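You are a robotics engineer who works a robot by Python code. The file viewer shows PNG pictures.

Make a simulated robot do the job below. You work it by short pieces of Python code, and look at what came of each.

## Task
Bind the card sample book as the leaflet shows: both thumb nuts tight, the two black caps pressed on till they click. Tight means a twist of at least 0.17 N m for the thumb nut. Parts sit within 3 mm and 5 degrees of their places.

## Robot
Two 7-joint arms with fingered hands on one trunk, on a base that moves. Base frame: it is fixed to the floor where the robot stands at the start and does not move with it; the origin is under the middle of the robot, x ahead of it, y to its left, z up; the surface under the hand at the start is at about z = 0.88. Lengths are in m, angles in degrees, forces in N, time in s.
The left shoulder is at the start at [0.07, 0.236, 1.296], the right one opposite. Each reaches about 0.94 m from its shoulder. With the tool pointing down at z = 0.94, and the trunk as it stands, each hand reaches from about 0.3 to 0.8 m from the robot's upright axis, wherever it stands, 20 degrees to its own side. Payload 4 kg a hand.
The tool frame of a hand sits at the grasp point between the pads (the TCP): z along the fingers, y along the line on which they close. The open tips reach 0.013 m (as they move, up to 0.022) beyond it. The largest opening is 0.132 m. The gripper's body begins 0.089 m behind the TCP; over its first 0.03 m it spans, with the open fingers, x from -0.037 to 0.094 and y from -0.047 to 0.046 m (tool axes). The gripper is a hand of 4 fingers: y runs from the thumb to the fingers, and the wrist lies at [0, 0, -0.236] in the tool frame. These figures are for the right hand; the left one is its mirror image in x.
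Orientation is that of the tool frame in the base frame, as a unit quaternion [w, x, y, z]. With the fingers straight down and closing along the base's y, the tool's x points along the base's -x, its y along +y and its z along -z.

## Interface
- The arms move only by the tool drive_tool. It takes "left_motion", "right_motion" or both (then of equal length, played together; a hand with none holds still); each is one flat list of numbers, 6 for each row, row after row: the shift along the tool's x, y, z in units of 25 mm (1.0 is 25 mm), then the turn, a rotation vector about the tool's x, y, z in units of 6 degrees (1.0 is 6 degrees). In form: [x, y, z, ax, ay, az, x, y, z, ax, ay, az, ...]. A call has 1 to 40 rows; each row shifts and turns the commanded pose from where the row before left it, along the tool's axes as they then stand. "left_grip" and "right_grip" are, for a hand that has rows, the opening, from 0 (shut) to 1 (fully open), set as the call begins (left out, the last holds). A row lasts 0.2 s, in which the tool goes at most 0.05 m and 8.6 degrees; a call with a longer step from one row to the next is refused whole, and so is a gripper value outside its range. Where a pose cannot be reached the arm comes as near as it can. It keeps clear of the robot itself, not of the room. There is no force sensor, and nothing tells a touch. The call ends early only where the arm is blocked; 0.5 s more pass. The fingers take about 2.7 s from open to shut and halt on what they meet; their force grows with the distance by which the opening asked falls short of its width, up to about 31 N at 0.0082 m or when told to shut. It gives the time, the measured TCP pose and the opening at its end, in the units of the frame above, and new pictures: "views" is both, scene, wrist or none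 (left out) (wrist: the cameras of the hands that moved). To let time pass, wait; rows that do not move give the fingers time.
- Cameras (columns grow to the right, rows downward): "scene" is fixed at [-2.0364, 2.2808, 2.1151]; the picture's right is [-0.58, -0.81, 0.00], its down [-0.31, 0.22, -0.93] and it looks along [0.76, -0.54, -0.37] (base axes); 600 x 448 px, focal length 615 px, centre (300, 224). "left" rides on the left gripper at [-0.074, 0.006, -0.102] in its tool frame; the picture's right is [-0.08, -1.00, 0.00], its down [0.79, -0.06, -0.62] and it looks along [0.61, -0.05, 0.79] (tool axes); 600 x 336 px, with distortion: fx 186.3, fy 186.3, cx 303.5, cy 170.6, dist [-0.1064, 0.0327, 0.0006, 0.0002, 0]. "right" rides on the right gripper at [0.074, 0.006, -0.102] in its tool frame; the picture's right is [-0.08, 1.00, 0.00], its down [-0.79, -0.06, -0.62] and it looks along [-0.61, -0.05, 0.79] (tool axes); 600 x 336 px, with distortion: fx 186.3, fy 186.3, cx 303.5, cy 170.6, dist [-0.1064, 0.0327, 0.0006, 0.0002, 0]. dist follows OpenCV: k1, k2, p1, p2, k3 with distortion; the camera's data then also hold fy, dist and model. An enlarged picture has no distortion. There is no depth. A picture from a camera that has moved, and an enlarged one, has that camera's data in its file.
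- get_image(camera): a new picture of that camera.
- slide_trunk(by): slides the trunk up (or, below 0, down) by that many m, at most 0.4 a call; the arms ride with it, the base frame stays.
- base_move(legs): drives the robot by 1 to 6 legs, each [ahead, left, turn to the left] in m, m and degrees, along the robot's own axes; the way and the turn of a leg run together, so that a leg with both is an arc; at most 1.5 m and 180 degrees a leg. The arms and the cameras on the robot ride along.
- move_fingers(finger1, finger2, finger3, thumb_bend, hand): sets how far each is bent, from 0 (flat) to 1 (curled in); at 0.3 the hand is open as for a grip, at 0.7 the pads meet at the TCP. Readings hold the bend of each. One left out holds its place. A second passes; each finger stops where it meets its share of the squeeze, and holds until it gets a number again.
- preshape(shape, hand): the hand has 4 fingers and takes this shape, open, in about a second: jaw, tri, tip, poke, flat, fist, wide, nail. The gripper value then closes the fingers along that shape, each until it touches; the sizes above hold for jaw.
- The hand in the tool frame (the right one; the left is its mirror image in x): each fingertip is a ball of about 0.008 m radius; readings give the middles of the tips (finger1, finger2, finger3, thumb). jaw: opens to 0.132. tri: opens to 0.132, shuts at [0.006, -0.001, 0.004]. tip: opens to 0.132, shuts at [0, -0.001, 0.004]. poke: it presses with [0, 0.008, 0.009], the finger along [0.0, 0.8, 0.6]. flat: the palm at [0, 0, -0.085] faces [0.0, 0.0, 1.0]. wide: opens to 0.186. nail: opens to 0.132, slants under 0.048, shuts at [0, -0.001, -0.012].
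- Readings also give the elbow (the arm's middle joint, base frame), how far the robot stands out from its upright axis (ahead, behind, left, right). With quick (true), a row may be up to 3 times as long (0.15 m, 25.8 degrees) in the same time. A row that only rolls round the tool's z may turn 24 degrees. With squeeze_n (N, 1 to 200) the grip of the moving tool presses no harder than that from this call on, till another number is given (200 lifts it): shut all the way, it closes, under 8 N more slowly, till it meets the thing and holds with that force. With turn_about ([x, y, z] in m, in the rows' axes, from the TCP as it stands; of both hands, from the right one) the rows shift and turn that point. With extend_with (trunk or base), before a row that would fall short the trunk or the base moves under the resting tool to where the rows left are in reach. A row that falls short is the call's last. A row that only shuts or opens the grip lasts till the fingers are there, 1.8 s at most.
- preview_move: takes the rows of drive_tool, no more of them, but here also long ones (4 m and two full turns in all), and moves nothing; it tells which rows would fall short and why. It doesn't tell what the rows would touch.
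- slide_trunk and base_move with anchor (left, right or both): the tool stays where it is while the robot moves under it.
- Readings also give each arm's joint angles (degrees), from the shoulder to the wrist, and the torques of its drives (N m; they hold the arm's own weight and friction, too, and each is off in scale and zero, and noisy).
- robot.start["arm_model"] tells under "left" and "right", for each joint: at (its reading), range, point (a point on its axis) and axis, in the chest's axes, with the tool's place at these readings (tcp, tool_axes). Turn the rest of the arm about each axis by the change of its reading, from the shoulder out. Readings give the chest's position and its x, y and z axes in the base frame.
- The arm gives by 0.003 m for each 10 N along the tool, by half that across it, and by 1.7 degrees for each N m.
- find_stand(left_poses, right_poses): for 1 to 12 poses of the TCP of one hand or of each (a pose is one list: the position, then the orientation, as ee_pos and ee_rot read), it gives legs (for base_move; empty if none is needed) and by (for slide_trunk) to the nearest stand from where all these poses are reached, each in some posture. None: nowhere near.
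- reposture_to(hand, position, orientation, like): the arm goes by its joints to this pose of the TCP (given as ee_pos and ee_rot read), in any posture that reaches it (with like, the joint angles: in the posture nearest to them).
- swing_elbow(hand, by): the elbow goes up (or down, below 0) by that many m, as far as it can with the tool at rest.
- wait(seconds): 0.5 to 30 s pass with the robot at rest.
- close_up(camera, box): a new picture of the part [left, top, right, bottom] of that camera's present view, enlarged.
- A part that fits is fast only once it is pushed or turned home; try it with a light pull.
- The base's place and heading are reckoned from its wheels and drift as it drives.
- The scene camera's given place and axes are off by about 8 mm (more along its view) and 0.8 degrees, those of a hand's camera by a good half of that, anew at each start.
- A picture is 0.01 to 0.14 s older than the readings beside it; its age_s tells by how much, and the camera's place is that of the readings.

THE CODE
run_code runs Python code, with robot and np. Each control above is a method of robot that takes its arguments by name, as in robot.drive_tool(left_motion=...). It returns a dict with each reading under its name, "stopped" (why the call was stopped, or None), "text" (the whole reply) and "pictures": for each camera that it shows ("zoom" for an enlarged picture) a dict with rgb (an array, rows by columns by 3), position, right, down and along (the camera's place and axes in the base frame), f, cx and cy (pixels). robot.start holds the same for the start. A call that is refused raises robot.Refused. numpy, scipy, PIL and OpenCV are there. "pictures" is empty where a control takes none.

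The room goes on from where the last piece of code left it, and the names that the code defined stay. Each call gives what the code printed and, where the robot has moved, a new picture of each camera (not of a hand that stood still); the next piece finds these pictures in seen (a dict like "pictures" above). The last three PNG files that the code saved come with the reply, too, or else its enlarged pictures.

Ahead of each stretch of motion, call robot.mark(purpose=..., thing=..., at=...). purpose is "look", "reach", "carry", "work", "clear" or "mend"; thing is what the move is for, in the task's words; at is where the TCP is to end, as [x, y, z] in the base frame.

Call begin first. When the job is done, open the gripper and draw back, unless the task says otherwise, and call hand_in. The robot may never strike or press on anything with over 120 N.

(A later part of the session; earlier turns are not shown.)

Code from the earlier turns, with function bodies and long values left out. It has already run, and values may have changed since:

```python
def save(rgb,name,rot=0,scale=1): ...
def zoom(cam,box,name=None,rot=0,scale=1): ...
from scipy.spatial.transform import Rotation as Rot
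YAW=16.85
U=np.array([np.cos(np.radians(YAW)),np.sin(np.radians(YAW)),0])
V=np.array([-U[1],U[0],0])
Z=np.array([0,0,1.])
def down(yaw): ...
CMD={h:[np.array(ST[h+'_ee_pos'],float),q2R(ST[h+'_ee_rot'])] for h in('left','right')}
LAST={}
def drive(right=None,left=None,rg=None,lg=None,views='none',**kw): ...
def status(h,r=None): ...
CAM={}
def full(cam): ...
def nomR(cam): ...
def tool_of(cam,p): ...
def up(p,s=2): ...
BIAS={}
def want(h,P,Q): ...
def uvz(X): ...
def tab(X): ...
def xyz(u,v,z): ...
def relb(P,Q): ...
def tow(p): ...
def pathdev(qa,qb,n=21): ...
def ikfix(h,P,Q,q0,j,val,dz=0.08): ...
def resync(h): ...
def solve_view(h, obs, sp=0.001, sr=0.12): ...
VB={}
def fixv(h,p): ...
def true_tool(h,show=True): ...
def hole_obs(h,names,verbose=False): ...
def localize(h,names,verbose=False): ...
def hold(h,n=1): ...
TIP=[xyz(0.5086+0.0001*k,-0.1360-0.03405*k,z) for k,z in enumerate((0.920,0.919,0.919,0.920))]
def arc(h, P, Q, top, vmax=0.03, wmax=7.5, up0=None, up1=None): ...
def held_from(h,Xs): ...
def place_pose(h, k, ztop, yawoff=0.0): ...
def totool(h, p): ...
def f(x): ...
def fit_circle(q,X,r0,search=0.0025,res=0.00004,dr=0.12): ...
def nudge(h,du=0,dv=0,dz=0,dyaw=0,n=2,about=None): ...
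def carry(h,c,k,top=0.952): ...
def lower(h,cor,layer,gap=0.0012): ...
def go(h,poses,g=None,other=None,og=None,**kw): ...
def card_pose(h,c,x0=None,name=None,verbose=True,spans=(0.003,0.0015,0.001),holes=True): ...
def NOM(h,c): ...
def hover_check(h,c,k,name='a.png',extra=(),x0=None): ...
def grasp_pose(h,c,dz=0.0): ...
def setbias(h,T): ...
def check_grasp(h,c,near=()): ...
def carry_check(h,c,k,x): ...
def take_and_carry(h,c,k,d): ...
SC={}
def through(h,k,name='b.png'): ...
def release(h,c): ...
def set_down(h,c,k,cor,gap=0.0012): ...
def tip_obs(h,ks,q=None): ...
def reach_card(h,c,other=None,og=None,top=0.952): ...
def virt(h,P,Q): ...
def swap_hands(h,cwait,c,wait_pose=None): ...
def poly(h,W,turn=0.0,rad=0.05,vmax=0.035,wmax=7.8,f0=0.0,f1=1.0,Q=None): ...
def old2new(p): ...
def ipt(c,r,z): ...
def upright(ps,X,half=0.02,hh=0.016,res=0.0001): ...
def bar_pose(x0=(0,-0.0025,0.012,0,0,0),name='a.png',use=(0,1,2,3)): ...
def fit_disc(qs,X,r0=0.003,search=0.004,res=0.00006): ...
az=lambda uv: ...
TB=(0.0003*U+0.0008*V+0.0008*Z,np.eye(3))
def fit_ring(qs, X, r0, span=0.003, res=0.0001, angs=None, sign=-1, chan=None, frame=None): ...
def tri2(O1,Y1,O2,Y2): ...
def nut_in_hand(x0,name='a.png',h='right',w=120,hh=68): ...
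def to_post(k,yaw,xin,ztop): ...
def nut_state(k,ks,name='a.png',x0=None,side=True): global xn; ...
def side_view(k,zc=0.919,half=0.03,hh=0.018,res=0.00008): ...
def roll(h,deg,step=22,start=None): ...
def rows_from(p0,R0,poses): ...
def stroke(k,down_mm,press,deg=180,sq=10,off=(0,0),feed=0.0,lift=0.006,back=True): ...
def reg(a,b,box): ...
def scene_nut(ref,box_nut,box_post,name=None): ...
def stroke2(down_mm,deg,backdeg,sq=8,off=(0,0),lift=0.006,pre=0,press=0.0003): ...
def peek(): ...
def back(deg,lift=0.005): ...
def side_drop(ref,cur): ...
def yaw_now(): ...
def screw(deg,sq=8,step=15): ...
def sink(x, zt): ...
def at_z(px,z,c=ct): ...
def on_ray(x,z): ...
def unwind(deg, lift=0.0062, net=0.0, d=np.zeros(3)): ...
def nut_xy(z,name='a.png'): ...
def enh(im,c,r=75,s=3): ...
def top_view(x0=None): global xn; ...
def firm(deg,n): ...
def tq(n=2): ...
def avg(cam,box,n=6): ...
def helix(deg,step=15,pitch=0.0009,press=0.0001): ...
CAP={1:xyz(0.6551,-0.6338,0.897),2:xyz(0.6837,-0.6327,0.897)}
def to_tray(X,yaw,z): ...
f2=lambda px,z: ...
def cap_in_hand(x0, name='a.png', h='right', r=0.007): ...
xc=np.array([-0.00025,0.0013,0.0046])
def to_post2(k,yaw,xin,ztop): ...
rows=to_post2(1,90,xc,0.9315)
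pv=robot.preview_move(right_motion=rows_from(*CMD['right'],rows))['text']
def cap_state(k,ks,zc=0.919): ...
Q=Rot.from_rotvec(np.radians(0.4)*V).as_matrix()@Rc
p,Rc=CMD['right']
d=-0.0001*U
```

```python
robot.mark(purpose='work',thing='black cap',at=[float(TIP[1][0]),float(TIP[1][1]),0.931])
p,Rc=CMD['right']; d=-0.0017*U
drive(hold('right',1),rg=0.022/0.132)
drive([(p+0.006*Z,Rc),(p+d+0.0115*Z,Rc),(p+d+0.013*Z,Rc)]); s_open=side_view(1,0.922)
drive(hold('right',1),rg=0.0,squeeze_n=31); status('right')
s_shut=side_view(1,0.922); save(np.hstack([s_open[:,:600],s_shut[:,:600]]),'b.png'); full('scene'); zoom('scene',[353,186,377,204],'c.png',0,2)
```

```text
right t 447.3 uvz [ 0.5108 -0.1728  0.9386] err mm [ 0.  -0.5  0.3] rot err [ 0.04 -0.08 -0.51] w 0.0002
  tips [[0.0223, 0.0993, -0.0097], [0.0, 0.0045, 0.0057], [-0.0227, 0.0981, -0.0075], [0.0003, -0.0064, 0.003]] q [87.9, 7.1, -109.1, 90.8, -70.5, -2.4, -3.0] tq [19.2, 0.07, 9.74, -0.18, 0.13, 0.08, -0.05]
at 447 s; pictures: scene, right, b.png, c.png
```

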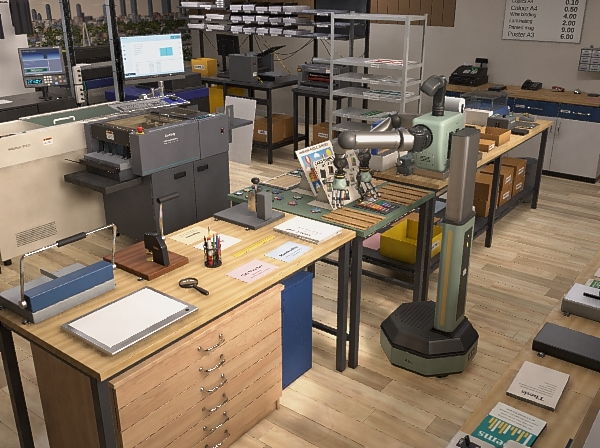

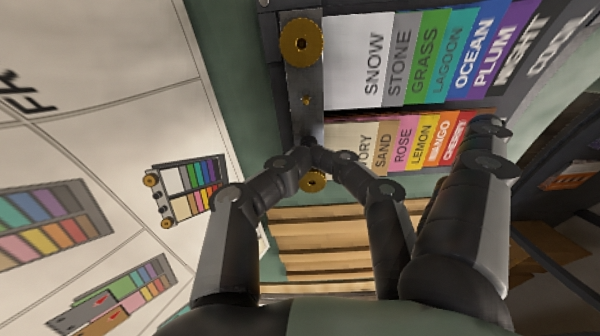

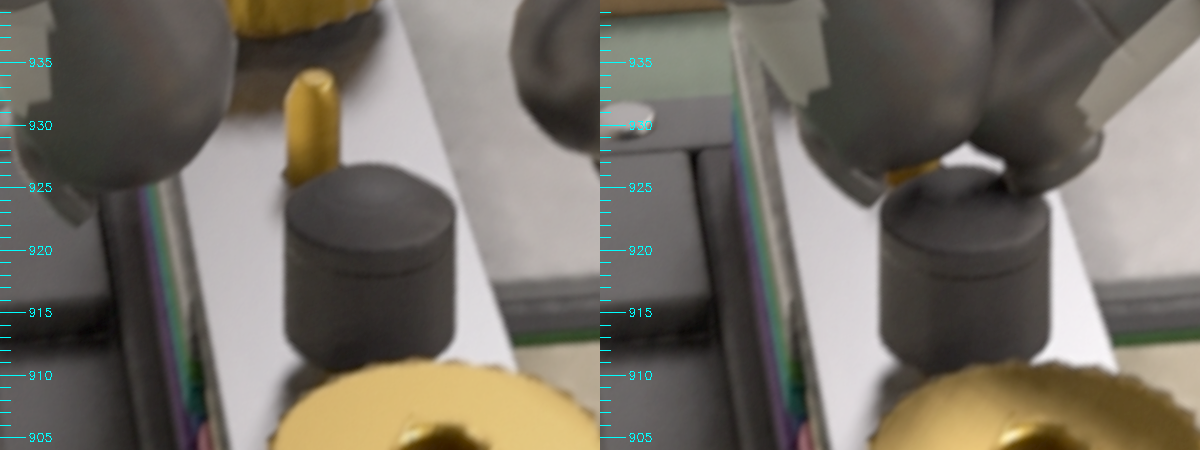

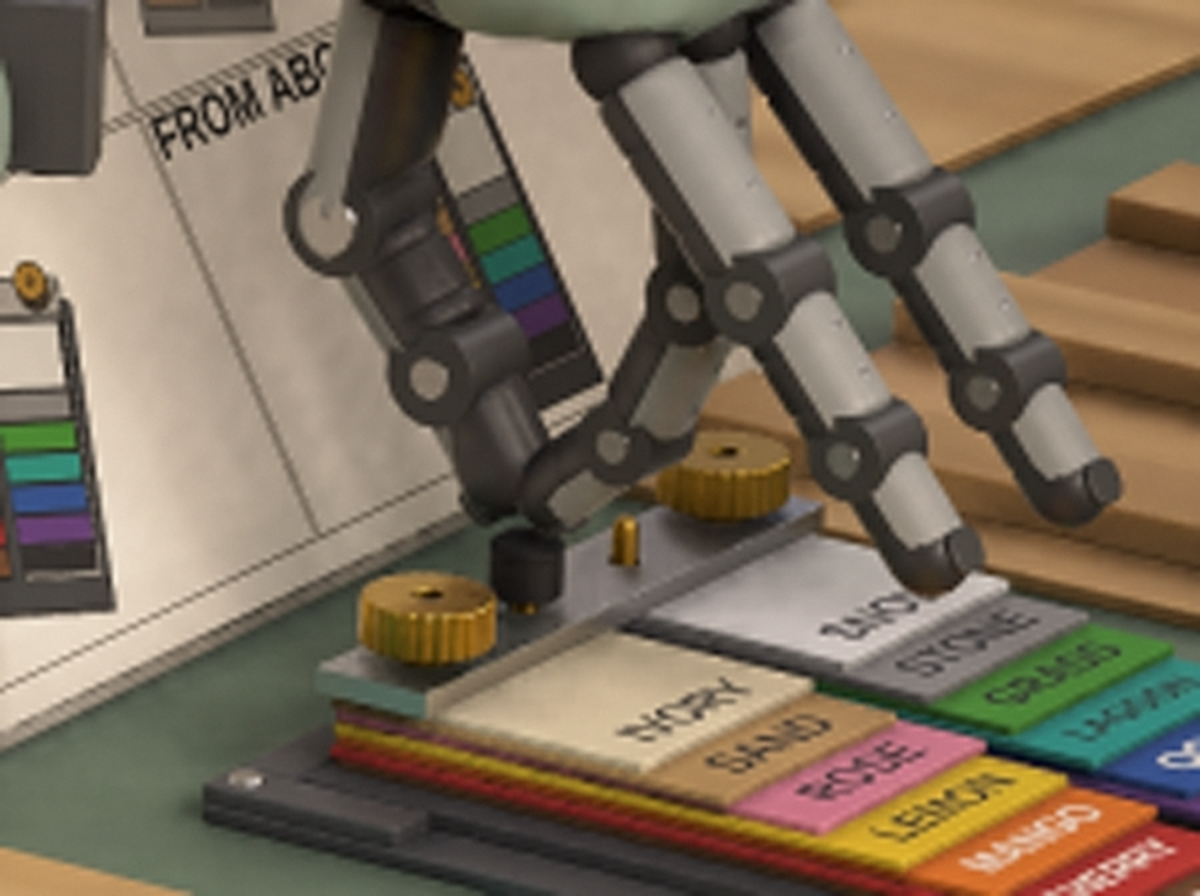

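```python
p,Rc=CMD['right']; P0=p.copy(); tq0=np.array(LAST['right_joint torques'])
drive([(p+0.0003*U-z*Z,Rc) for z in (0.002,0.004,0.006,0.008,0.010)]); status('right'); print((np.array(LAST['right_joint torques'])-tq0).round(2))
s_p=side_view(1,0.922); save(np.hstack([s_shut[:,:600],s_p[:,:600]]),'b.png'); full('scene'); zoom('scene',[353,186,377,204],'c.png',0,2)
```

```text
right t 448.8 uvz [ 0.5103 -0.1727  0.9352] err mm [-0.8 -0.4  6.9] rot err [ 0.11 -0.17 -0.35] w 0.0002
  tips [[0.0235, 0.0776, 0.0026], [0.0001, 0.0036, 0.005], [-0.0226, 0.079, 0.0023], [-0.0003, -0.0057, 0.0015]] q [87.4, 6.8, -109.3, 89.9, -70.2, -2.3, -3.7] tq [14.17, 0.49, 5.03, -1.92, 0.77, -0.73, -0.12]
[-5.03  0.42 -4.71 -1.74  0.64 -0.81 -0.07]
at 449 s; pictures: scene, b.png, c.png
```

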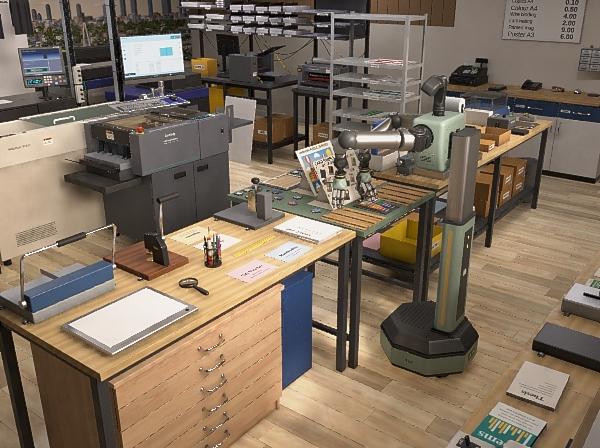

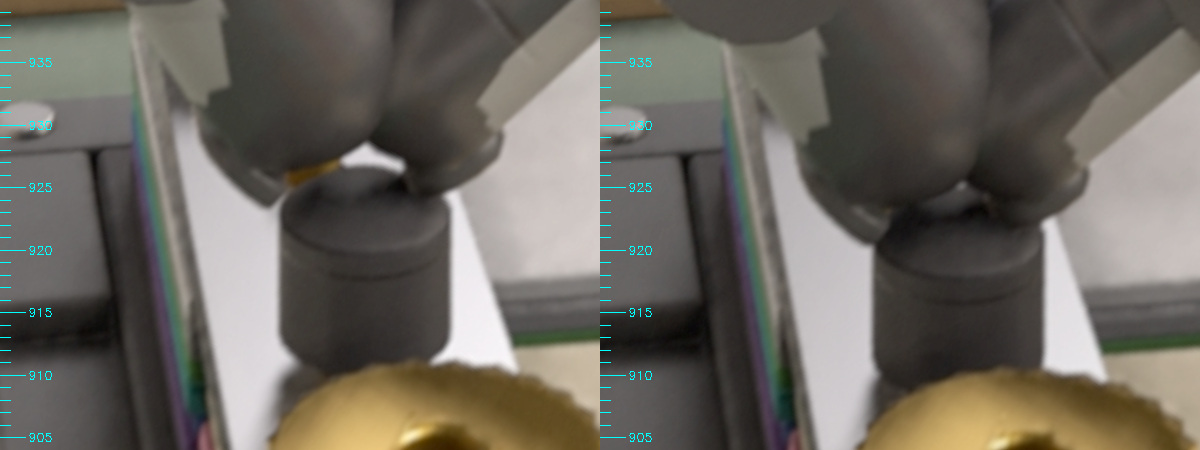

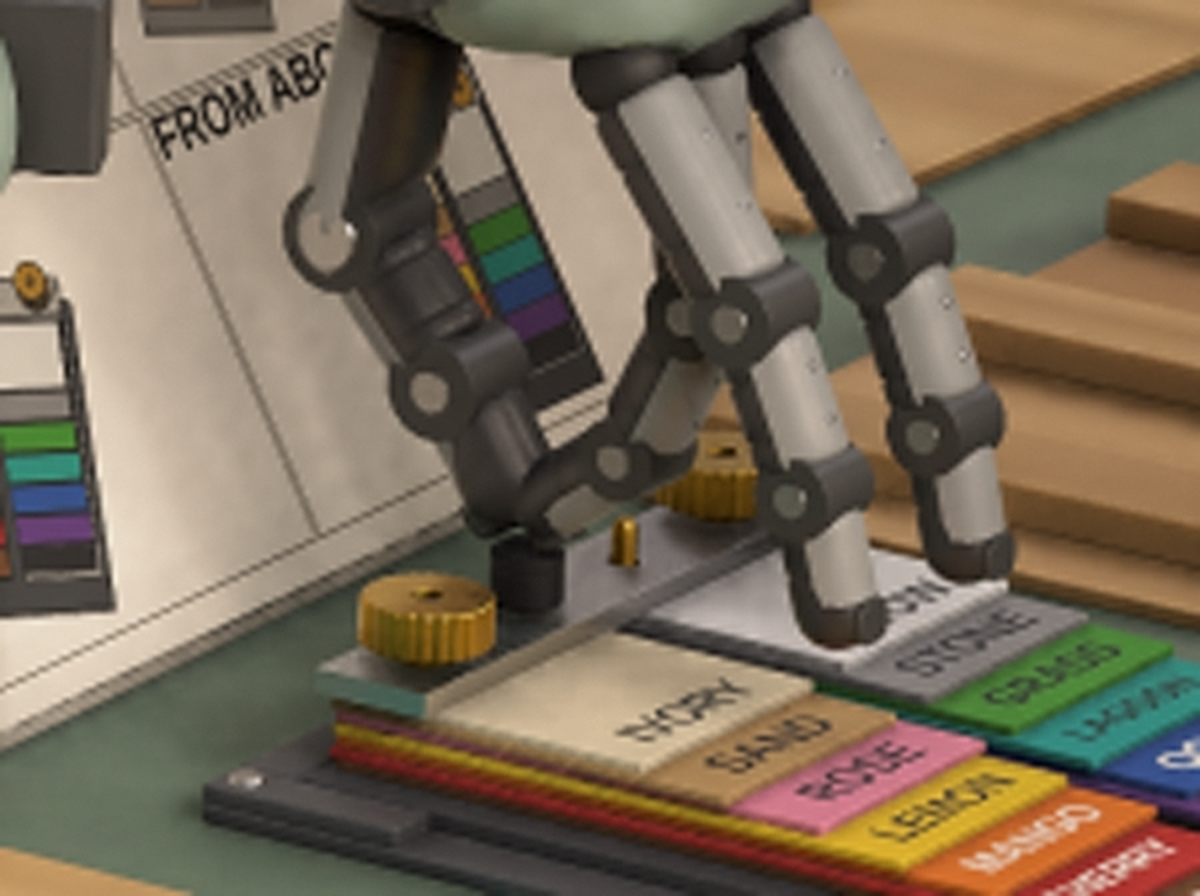

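```python
p,Rc=CMD['right']
drive([(p-z*Z,Rc) for z in (0.002,0.004,0.006)]); status('right'); print((np.array(LAST['right_joint torques'])-tq0).round(2))
s_p2=side_view(1,0.922); save(np.hstack([s_p[:,:600],s_p2[:,:600]]),'b.png'); full('scene'); zoom('scene',[353,186,377,204],'c.png',0,2)
```

```text
right t 449.9 uvz [ 0.5102 -0.1714  0.9356] err mm [-0.9  0.9 13.3] rot err [ 0.02 -0.24 -0.35] w 0.0002
  tips [[0.022, 0.076, 0.004], [0.0, 0.0035, 0.0028], [-0.0229, 0.0779, 0.0033], [-0.0001, -0.0057, 0.002]] q [87.2, 6.7, -109.4, 89.6, -70.2, -2.4, -3.8] tq [9.96, -0.29, 2.05, -2.36, 1.5, -1.05, -0.08]
[-9.24 -0.36 -7.69 -2.18  1.37 -1.13 -0.03]
at 450 s; pictures: scene, b.png, c.png
```

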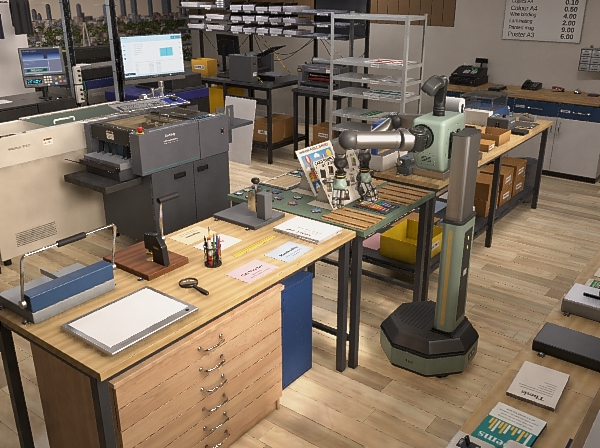

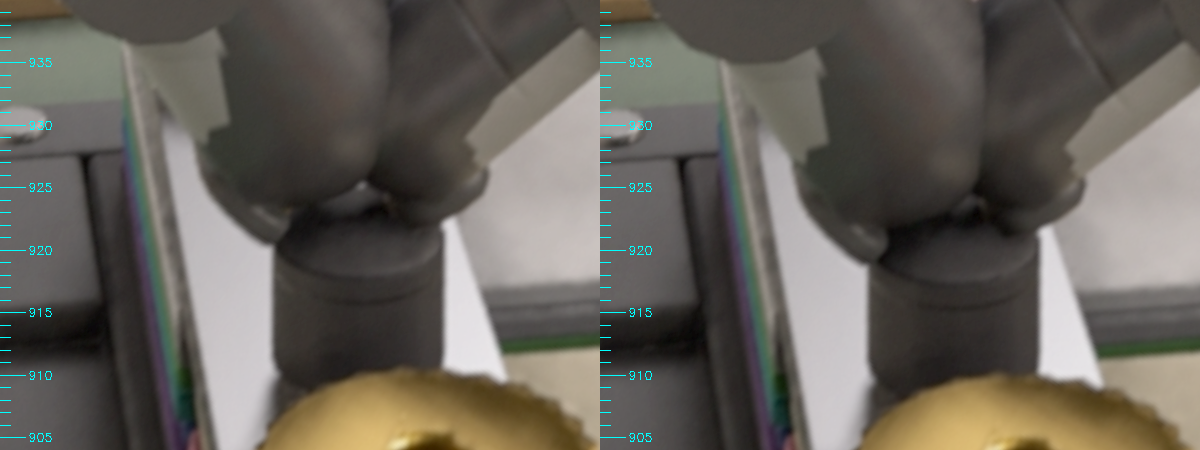

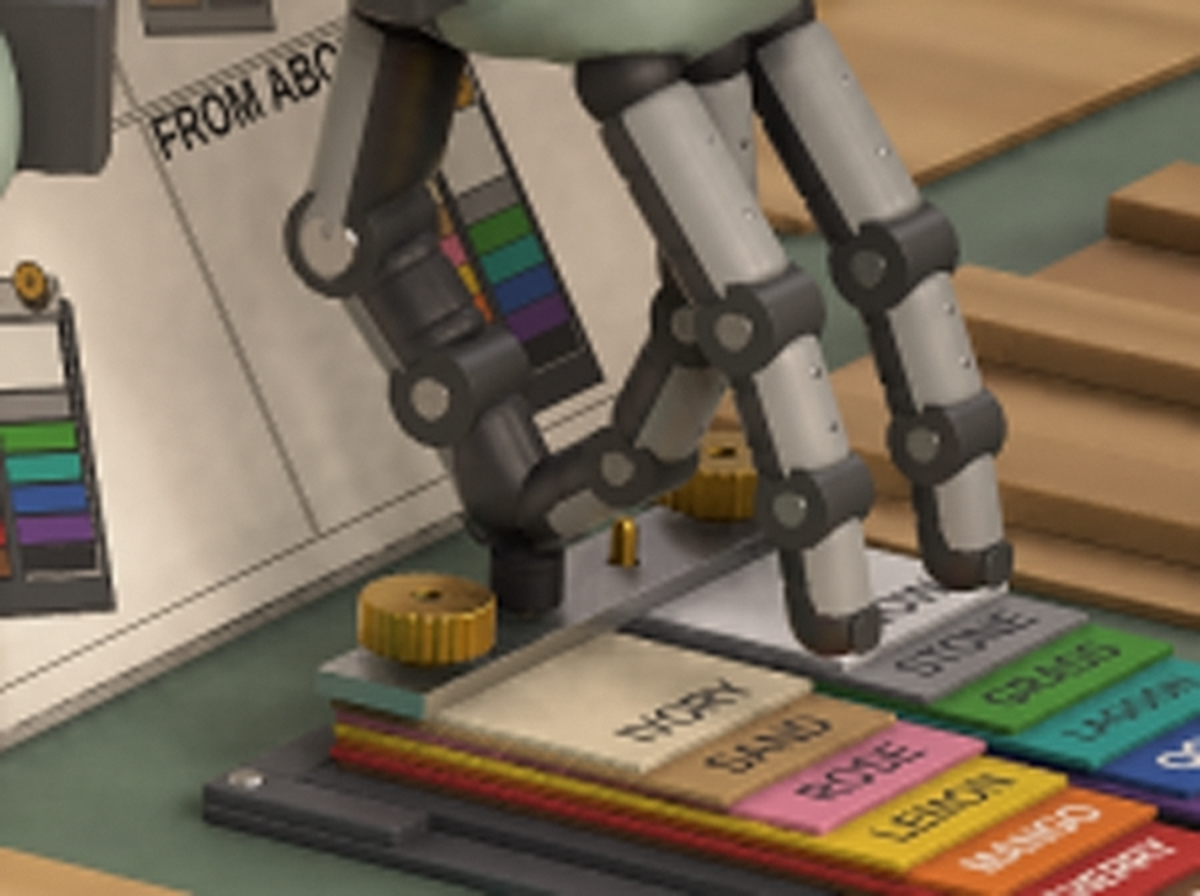

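```python
p,Rc=CMD['right']
drive([(p+z*Z,Rc) for z in (0.005,0.011,0.0155)]); status('right')
drive(hold('right',1),rg=0.022/0.132,squeeze_n=6)
s_h=side_view(1,0.922); save(np.hstack([s_open[:,:600],s_h[:,:600]]),'b.png'); full('scene'); zoom('scene',[353,186,377,204],'c.png',0,2)
P,R=tool_of('right',CAM['right']); A=cap_in_hand([0,0,0.0175]); status('right')
```

```text
right t 451.0 uvz [ 0.5106 -0.1726  0.9381] err mm [-0.5 -0.3  0.3] rot err [ 0.04 -0.08 -0.51] w 0.0002
  tips [[0.0228, 0.0832, 0.0012], [-0.0005, 0.0048, 0.0043], [-0.0237, 0.0825, 0.0011], [0.0001, -0.0048, 0.0017]] q [87.7, 7.1, -108.9, 90.8, -70.7, -2.5, -3.0] tq [19.67, 0.49, 9.3, 0.31, 0.14, -0.07, -0.02]
right t 452.3 uvz [ 0.5105 -0.1728  0.938 ] err mm [-0.6 -0.5  0.2] rot err [-0.05 -0.15 -0.51] w 0.0216
  tips [[0.0227, 0.0999, -0.0099], [-0.0006, 0.019, 0.0044], [-0.0235, 0.1021, -0.011], [0.0001, -0.02, 0.0032]] q [87.7, 7.1, -108.9, 90.7, -70.7, -2.5, -3.0] tq [19.08, -0.29, 9.61, -0.04, 0.16, 0.01, -0.14]
at 452 s; pictures: scene, right, b.png, c.png, a.png
```

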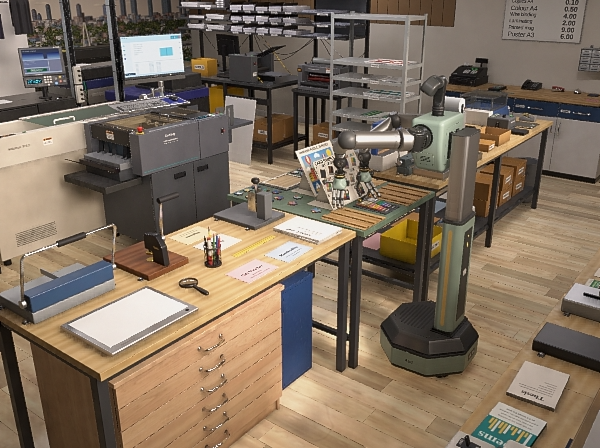

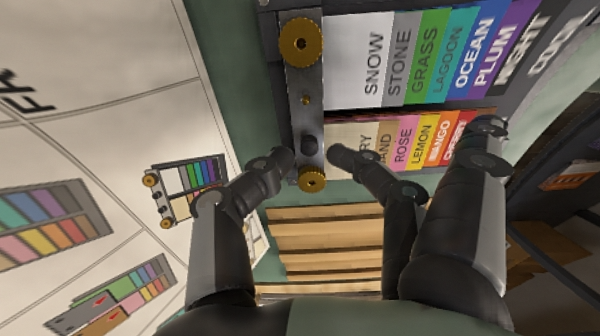

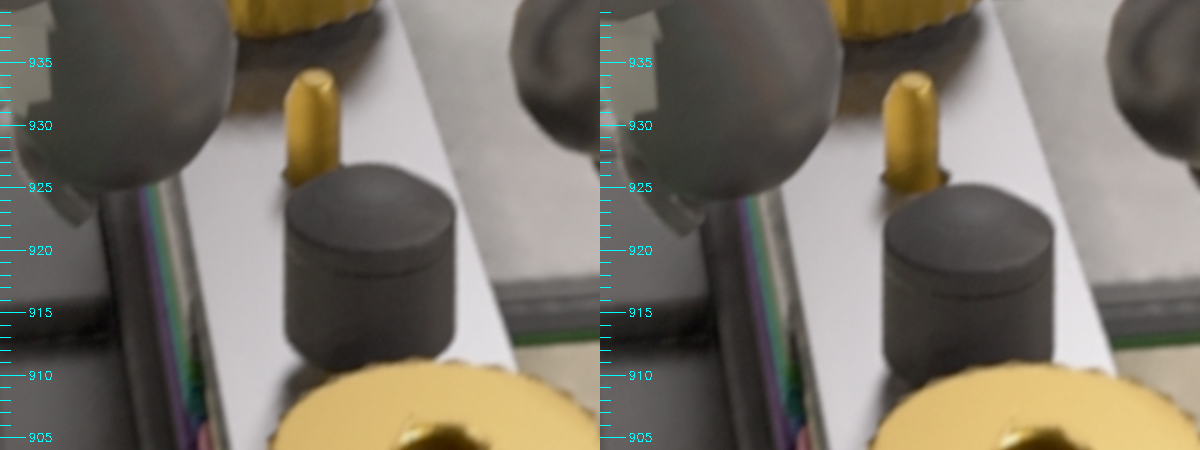

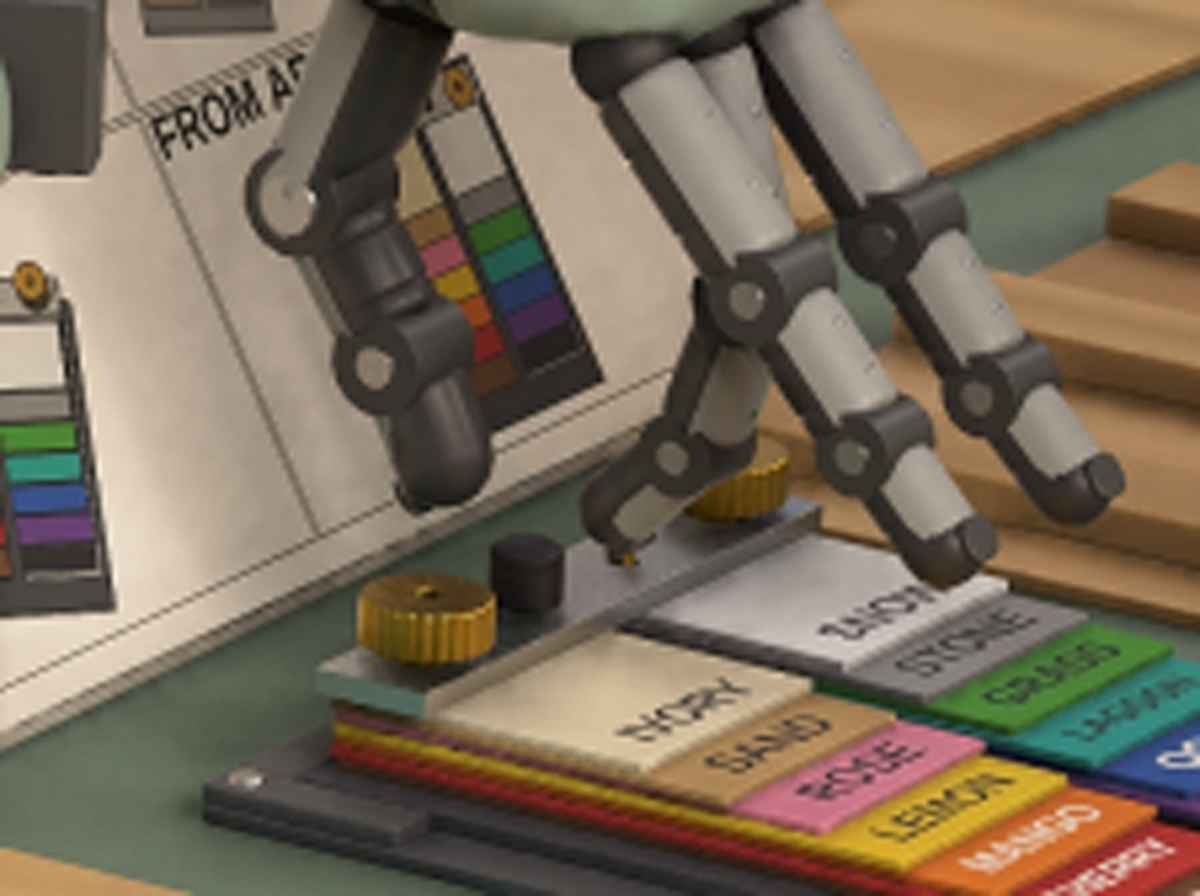

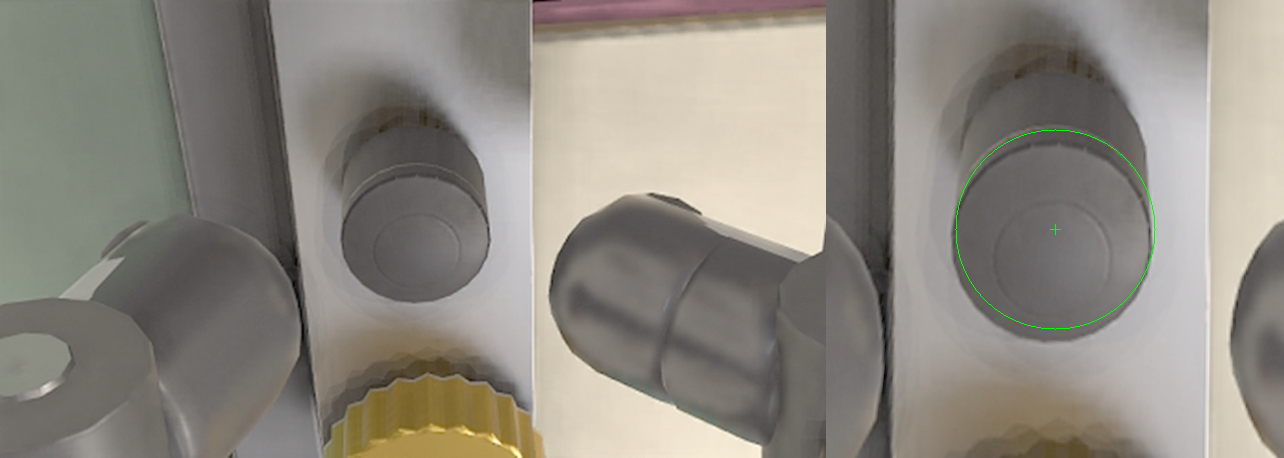

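```python
p,Rc=CMD['right']; d=0.0003*U+0.0003*V
drive([(p+d-z*Z,Rc) for z in (0.005,0.0105,0.0132)]); A0=cap_in_hand([0,0,0.004],None)
r=drive(hold('right',1),rg=0.0,squeeze_n=8); status('right'); s_g=side_view(1,0.919); A1=cap_in_hand([0,0,0.004],None); full('scene'); c0=zoom('scene',[353,186,377,204])
drive(nudge('right',dz=0.0035,n=2)); status('right'); s_l=side_view(1,0.919); A2=cap_in_hand([0,0,0.004],None); full('scene'); c1=zoom('scene',[353,186,377,204])
n=A0.shape[0]; save(np.hstack([A[:,-n:] for A in (A0,A1,A2)]),'a.png'); save(np.hstack([s_g[:,:600],s_l[:,:600]]),'b.png')
save(np.hstack([up(c,2)[420:896,150:850] for c in (c0,c1)]),'c.png')
```

```text
right t 454.3 uvz [ 0.5107 -0.1719  0.9242] err mm [-0.7  0.1 -0.4] rot err [ 0.04 -0.08 -0.35] w 0.0099
  tips [[0.0228, 0.0972, -0.0066], [-0.0004, 0.0121, 0.0047], [-0.0225, 0.0974, -0.0074], [-0.0002, -0.0136, 0.0032]] q [86.4, 6.6, -109.8, 89.2, -69.6, -3.3, -4.0] tq [19.51, -0.75, 9.54, -0.39, 0.33, -0.06, -0.11]
right t 455.2 uvz [ 0.5122 -0.1733  0.9264] err mm [ 0.8 -1.3 -1.7] rot err [ 0.04 -0.08 -0.35] w 0.0095
  tips [[0.0232, 0.0839, 0.001], [-0.0004, 0.0121, 0.0047], [-0.0239, 0.0855, -0.0001], [-0.0002, -0.0136, 0.0032]] q [86.6, 6.8, -109.6, 89.5, -69.9, -3.2, -3.9] tq [21.41, -0.14, 10.98, -0.53, 0.17, -0.15, -0.18]
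at 455 s; pictures: scene, right, a.png, b.png, c.png
```

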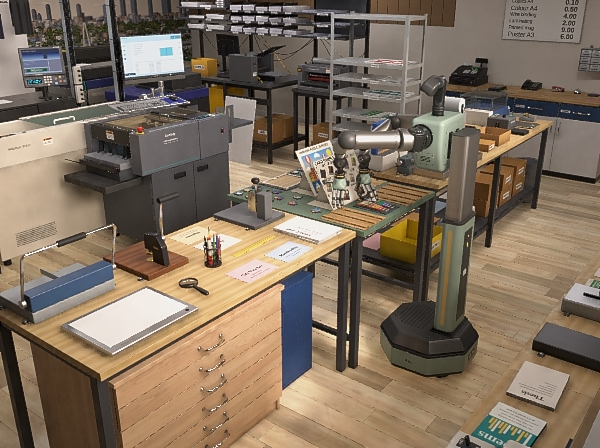

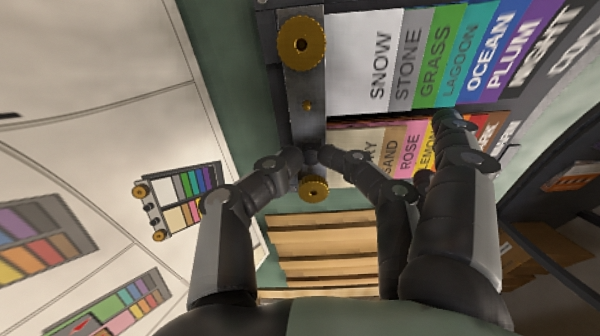

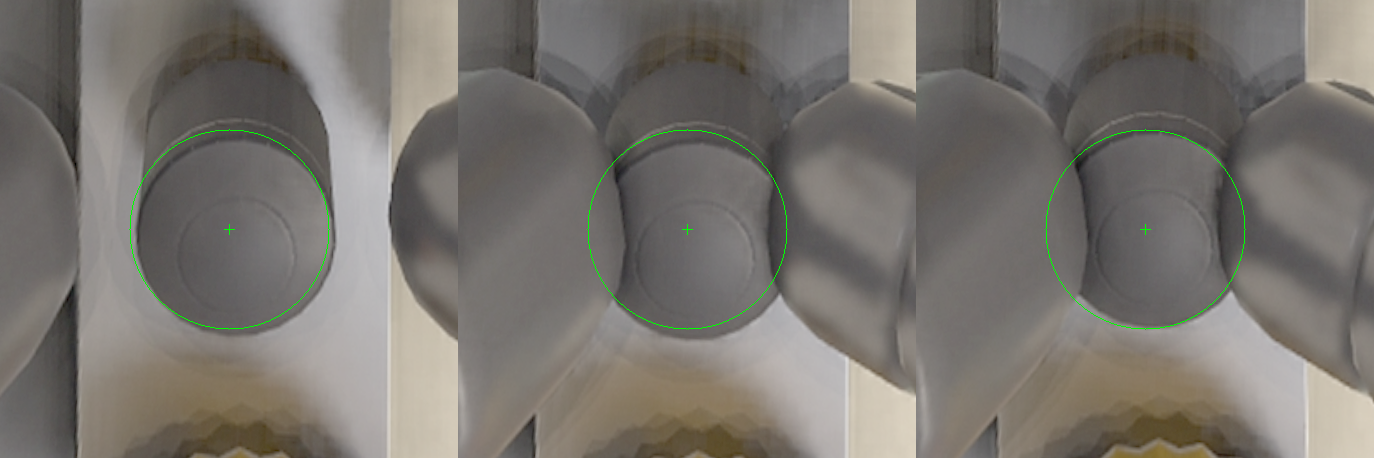

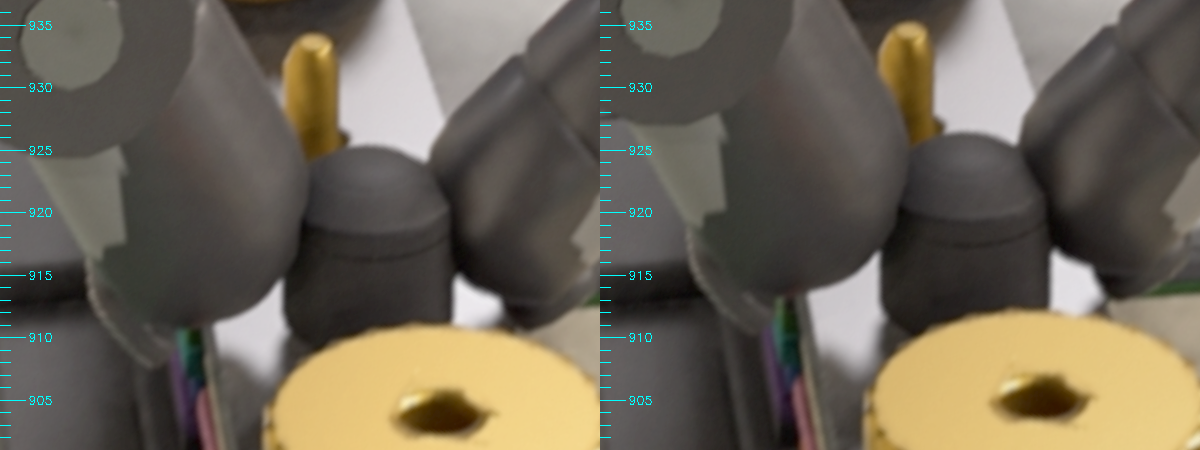

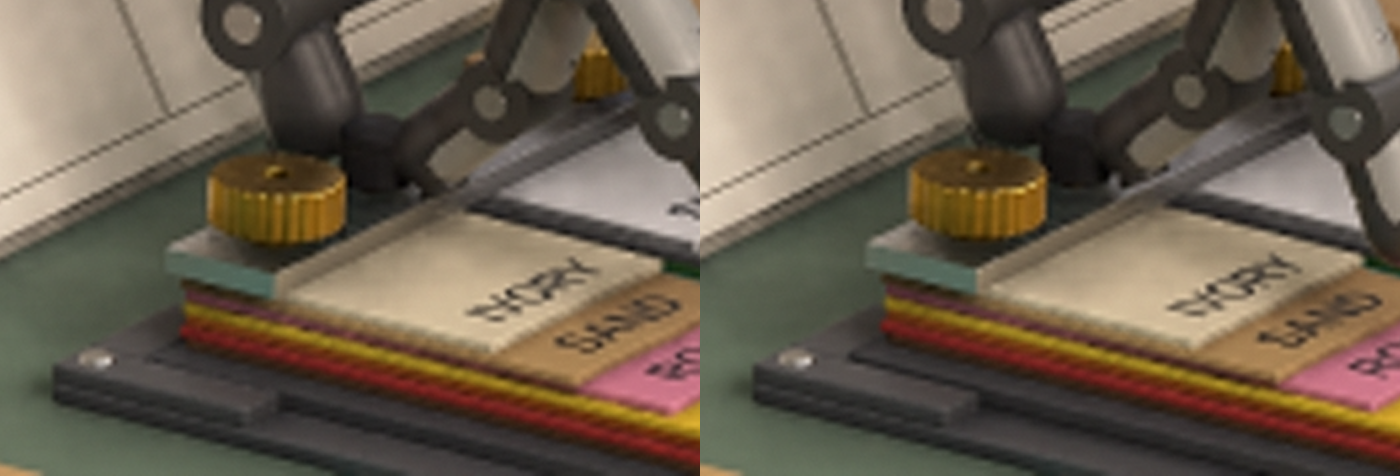

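```python
drive(nudge('right',dz=-0.003,n=2))
robot.mark(purpose='clear',thing='black cap',at=[float(v) for v in CMD['right'][0]+0.03*Z])
drive(hold('right',1),rg=0.026/0.132)
BIAS['right']=TB
X2=CAP[2]+0.0012*U+0.0022*V
rows=to_tray(X2,153,0.913); print(len(rows))
pv=robot.preview_move(right_motion=rows_from(*CMD['right'],rows))['text']; print(pv[:300])
if pv.startswith('every row'):
    robot.mark(purpose='reach',thing='black cap',at=[float(CAP[2][0]),float(CAP[2][1]),0.899])
    drive(rows); status('right'); full('right'); P,R=tool_of('right',CAM['right']); print(tab(P)); cap_in_hand([0,0,P[2]-0.8944])
    full('scene'); zoom('scene',[355,188,395,214],'b.png',0,1.5)
```

```text
22
every row is in reach
right fingertips at the last pose, as now bent (base frame): [[0.836, -0.522, 0.923], [0.829, -0.439, 0.908], [0.791, -0.514, 0.924], [0.838, -0.396, 0.91]]
right t 463.2 uvz [ 0.6853 -0.6313  0.913 ] err mm [-1.7 -0.1  0.8] rot err [ 0.13 -0.3  -0.29] w 0.0264
  tips [[0.0236, 0.102, -0.0127], [0.0004, 0.021, 0.0041], [-0.0233, 0.1015, -0.012], [0.0002, -0.023, 0.003]] q [87.2, 38.9, -122.9, 51.0, -59.8, 19.0, -131.7] tq [21.45, 1.44, 6.13, -3.07, 0.07, -0.09, -0.09]
[ 0.68386757 -0.63051458  0.91314643]
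at 463 s; pictures: scene, right, a.png, b.png
```

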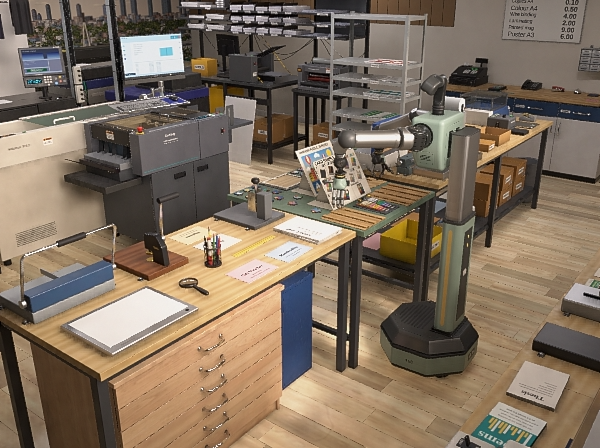

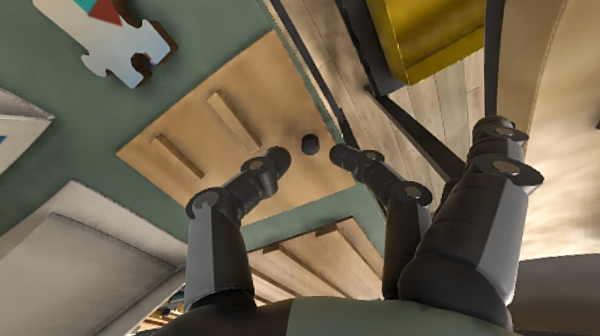

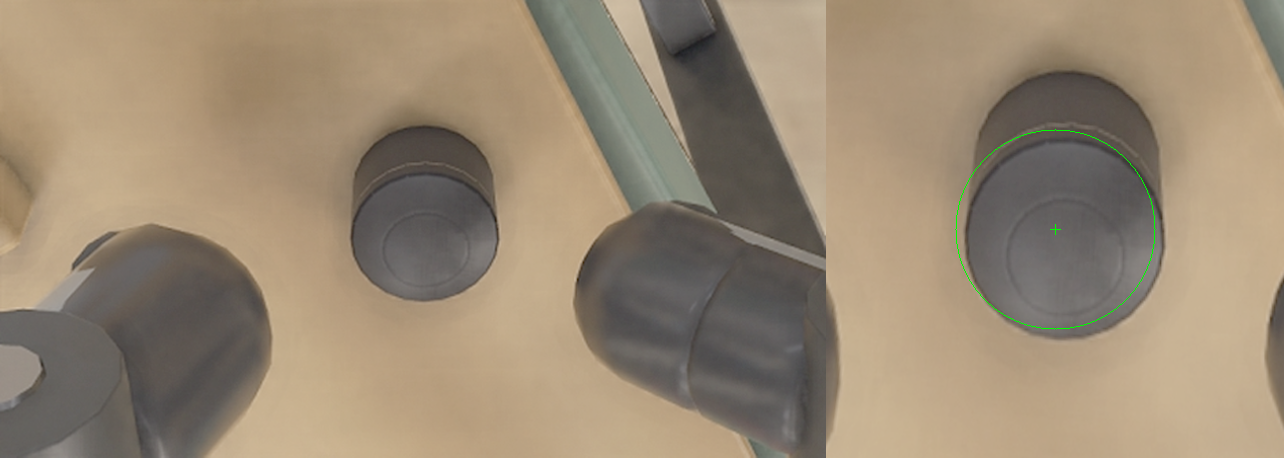

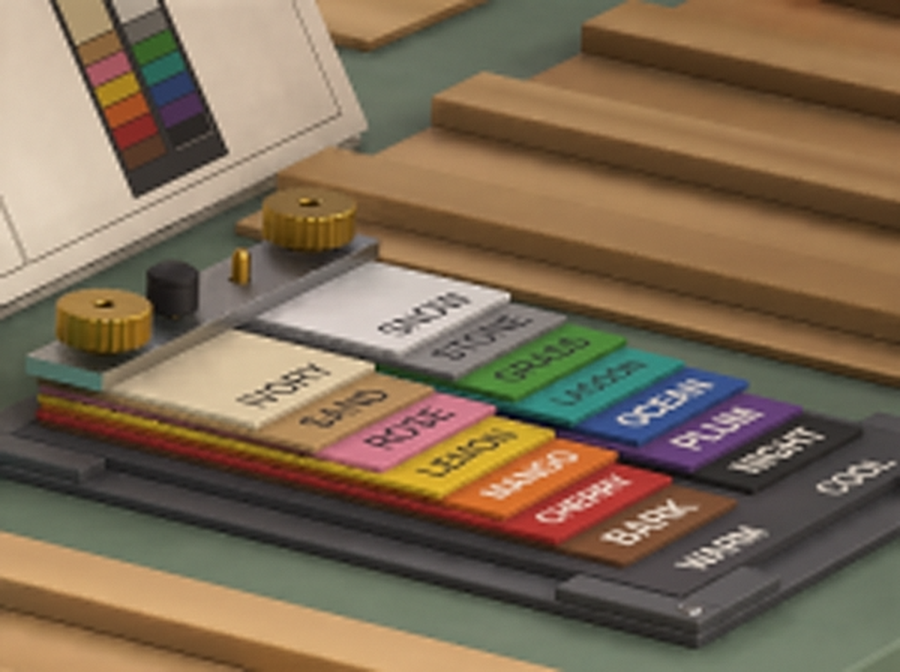

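```python
p,Rc=CMD['right']; d=Rc@np.array([-0.0005,0.0004,0]); d[2]=0
drive([(p+d*0.7-0.003*Z,Rc),(p+d-0.008*Z,Rc),(p+d-0.0125*Z,Rc),(p+d-0.0146*Z,Rc)]); status('right'); A0=cap_in_hand([0,0,0.0046],None); P,R=tool_of('right',CAM['right']); print(tab(P))
r=drive(hold('right',1),rg=0.0,squeeze_n=8); status('right'); A1=cap_in_hand([0,0,0.0046],None)
robot.mark(purpose='carry',thing='black cap',at=[float(TIP[2][0]),float(TIP[2][1]),0.926])
if 0.008<r['right_gripper_width']<0.016:
    drive(nudge('right',dz=0.016,n=2)); status('right')
A2=cap_in_hand([0,0,0.0046],'c.png'); n=A0.shape[0]; save(np.hstack([A[:,-n:] for A in (A0,A1,A2)]),'a.png')
```

```text
right t 465.0 uvz [ 0.6849 -0.6328  0.8987] err mm [-1.5 -1.4  1.1] rot err [ 0.13 -0.3  -0.29] w 0.0268
  tips [[0.0236, 0.102, -0.0127], [0.0004, 0.021, 0.0041], [-0.0233, 0.1015, -0.012], [0.0001, -0.0216, 0.0027]] q [85.4, 38.3, -122.9, 49.6, -58.3, 19.1, -131.7] tq [19.37, 1.39, 5.93, -2.59, -0.05, 0.14, -0.07]
[ 0.68195721 -0.63004268  0.89894886]
right t 465.7 uvz [ 0.6849 -0.6324  0.8989] err mm [-1.4 -1.   1.3] rot err [ 0.13 -0.3  -0.29] w 0.0223
  tips [[0.0236, 0.102, -0.0127], [0.0003, 0.022, 0.0049], [-0.0233, 0.1015, -0.012], [0.0, -0.0177, 0.0023]] q [85.4, 38.4, -122.9, 49.7, -58.3, 19.2, -131.7] tq [19.54, 1.87, 4.98, -2.55, -0.1, 0.03, -0.12]
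at 466 s; pictures: scene, right, c.png, a.png
```

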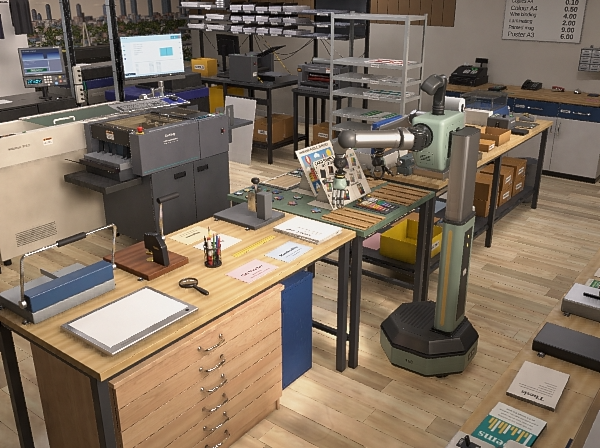

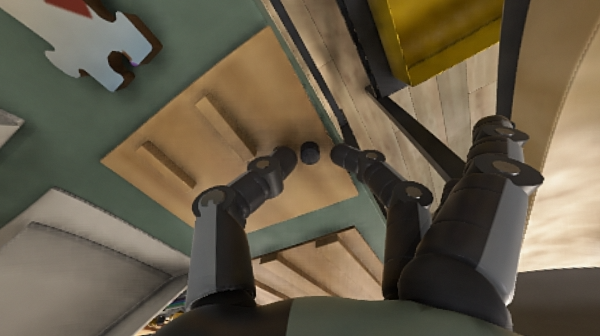

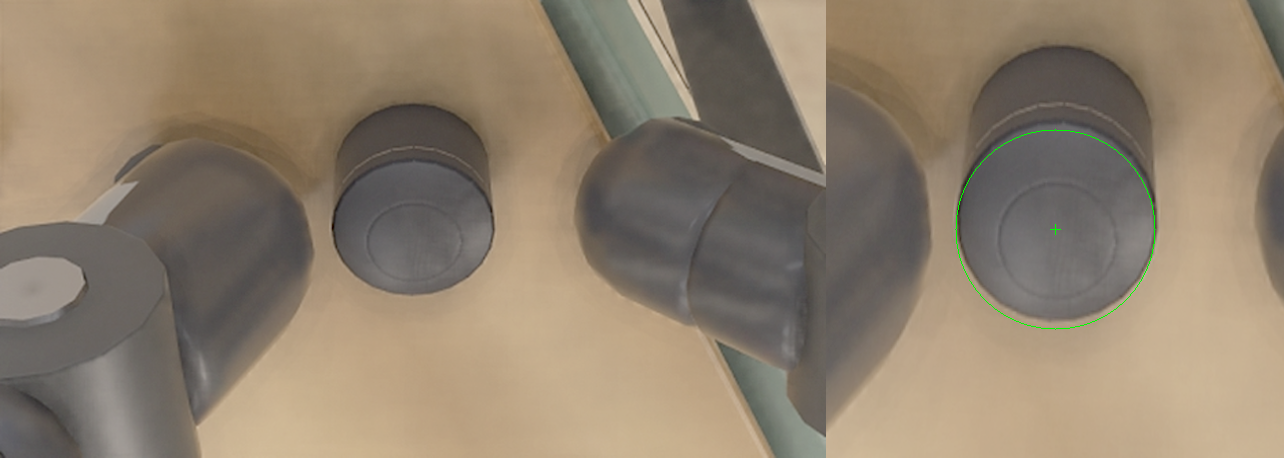

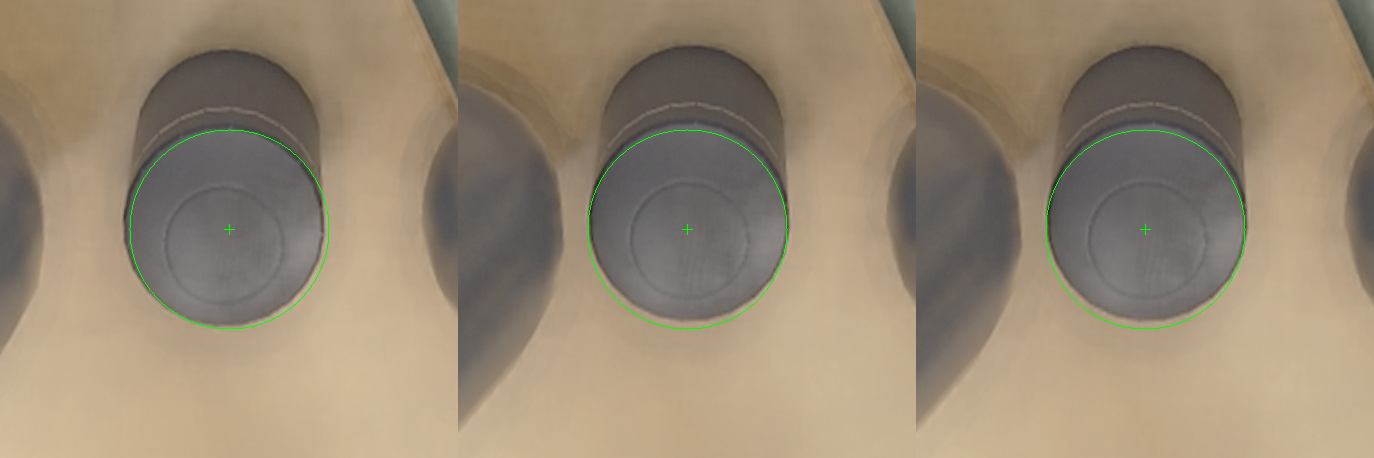

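```python
robot.mark(purpose='mend',thing='black cap',at=[float(CAP[2][0]),float(CAP[2][1]),0.900])
p,Rc=CMD['right']; d=Rc@np.array([0.0002,0,0]); d[2]=0
drive([(p+d+0.0013*Z,Rc)],rg=0.024/0.132); status('right'); A0=cap_in_hand([0,0,0.0054],None)
r=drive(hold('right',1),rg=0.0,squeeze_n=8); status('right'); A1=cap_in_hand([0,0,0.0054],'c.png')
n=A0.shape[0]; save(np.hstack([A[:,-n:] for A in (A0,A1)]),'a.png'); full('scene'); zoom('scene',[362,166,392,188],'b.png',0,1.5)
```

```text
right t 466.4 uvz [ 0.6847 -0.6337  0.8982] err mm [-1.9 -2.2 -0.7] rot err [ 0.13 -0.3  -0.29] w 0.0269
  tips [[0.0236, 0.102, -0.0127], [-0.0003, 0.02, 0.0047], [-0.0233, 0.1015, -0.012], [-0.0004, -0.0237, 0.003]] q [85.4, 38.3, -123.0, 49.4, -58.4, 19.3, -131.9] tq [21.0, 0.65, 6.42, -3.43, 0.17, -0.06, 0.0]
right t 467.1 uvz [ 0.6849 -0.6332  0.8982] err mm [-1.7 -1.8 -0.7] rot err [ 0.13 -0.3  -0.29] w 0.0209
  tips [[0.0228, 0.0979, -0.0088], [0.0005, 0.0132, 0.0042], [-0.0228, 0.0981, -0.0084], [0.0001, -0.02, 0.0023]] q [85.4, 38.3, -123.0, 49.4, -58.4, 19.3, -131.8] tq [20.97, 1.77, 5.43, -3.62, 0.15, -0.04, -0.05]
at 467 s; pictures: scene, right, c.png, a.png, b.png
```

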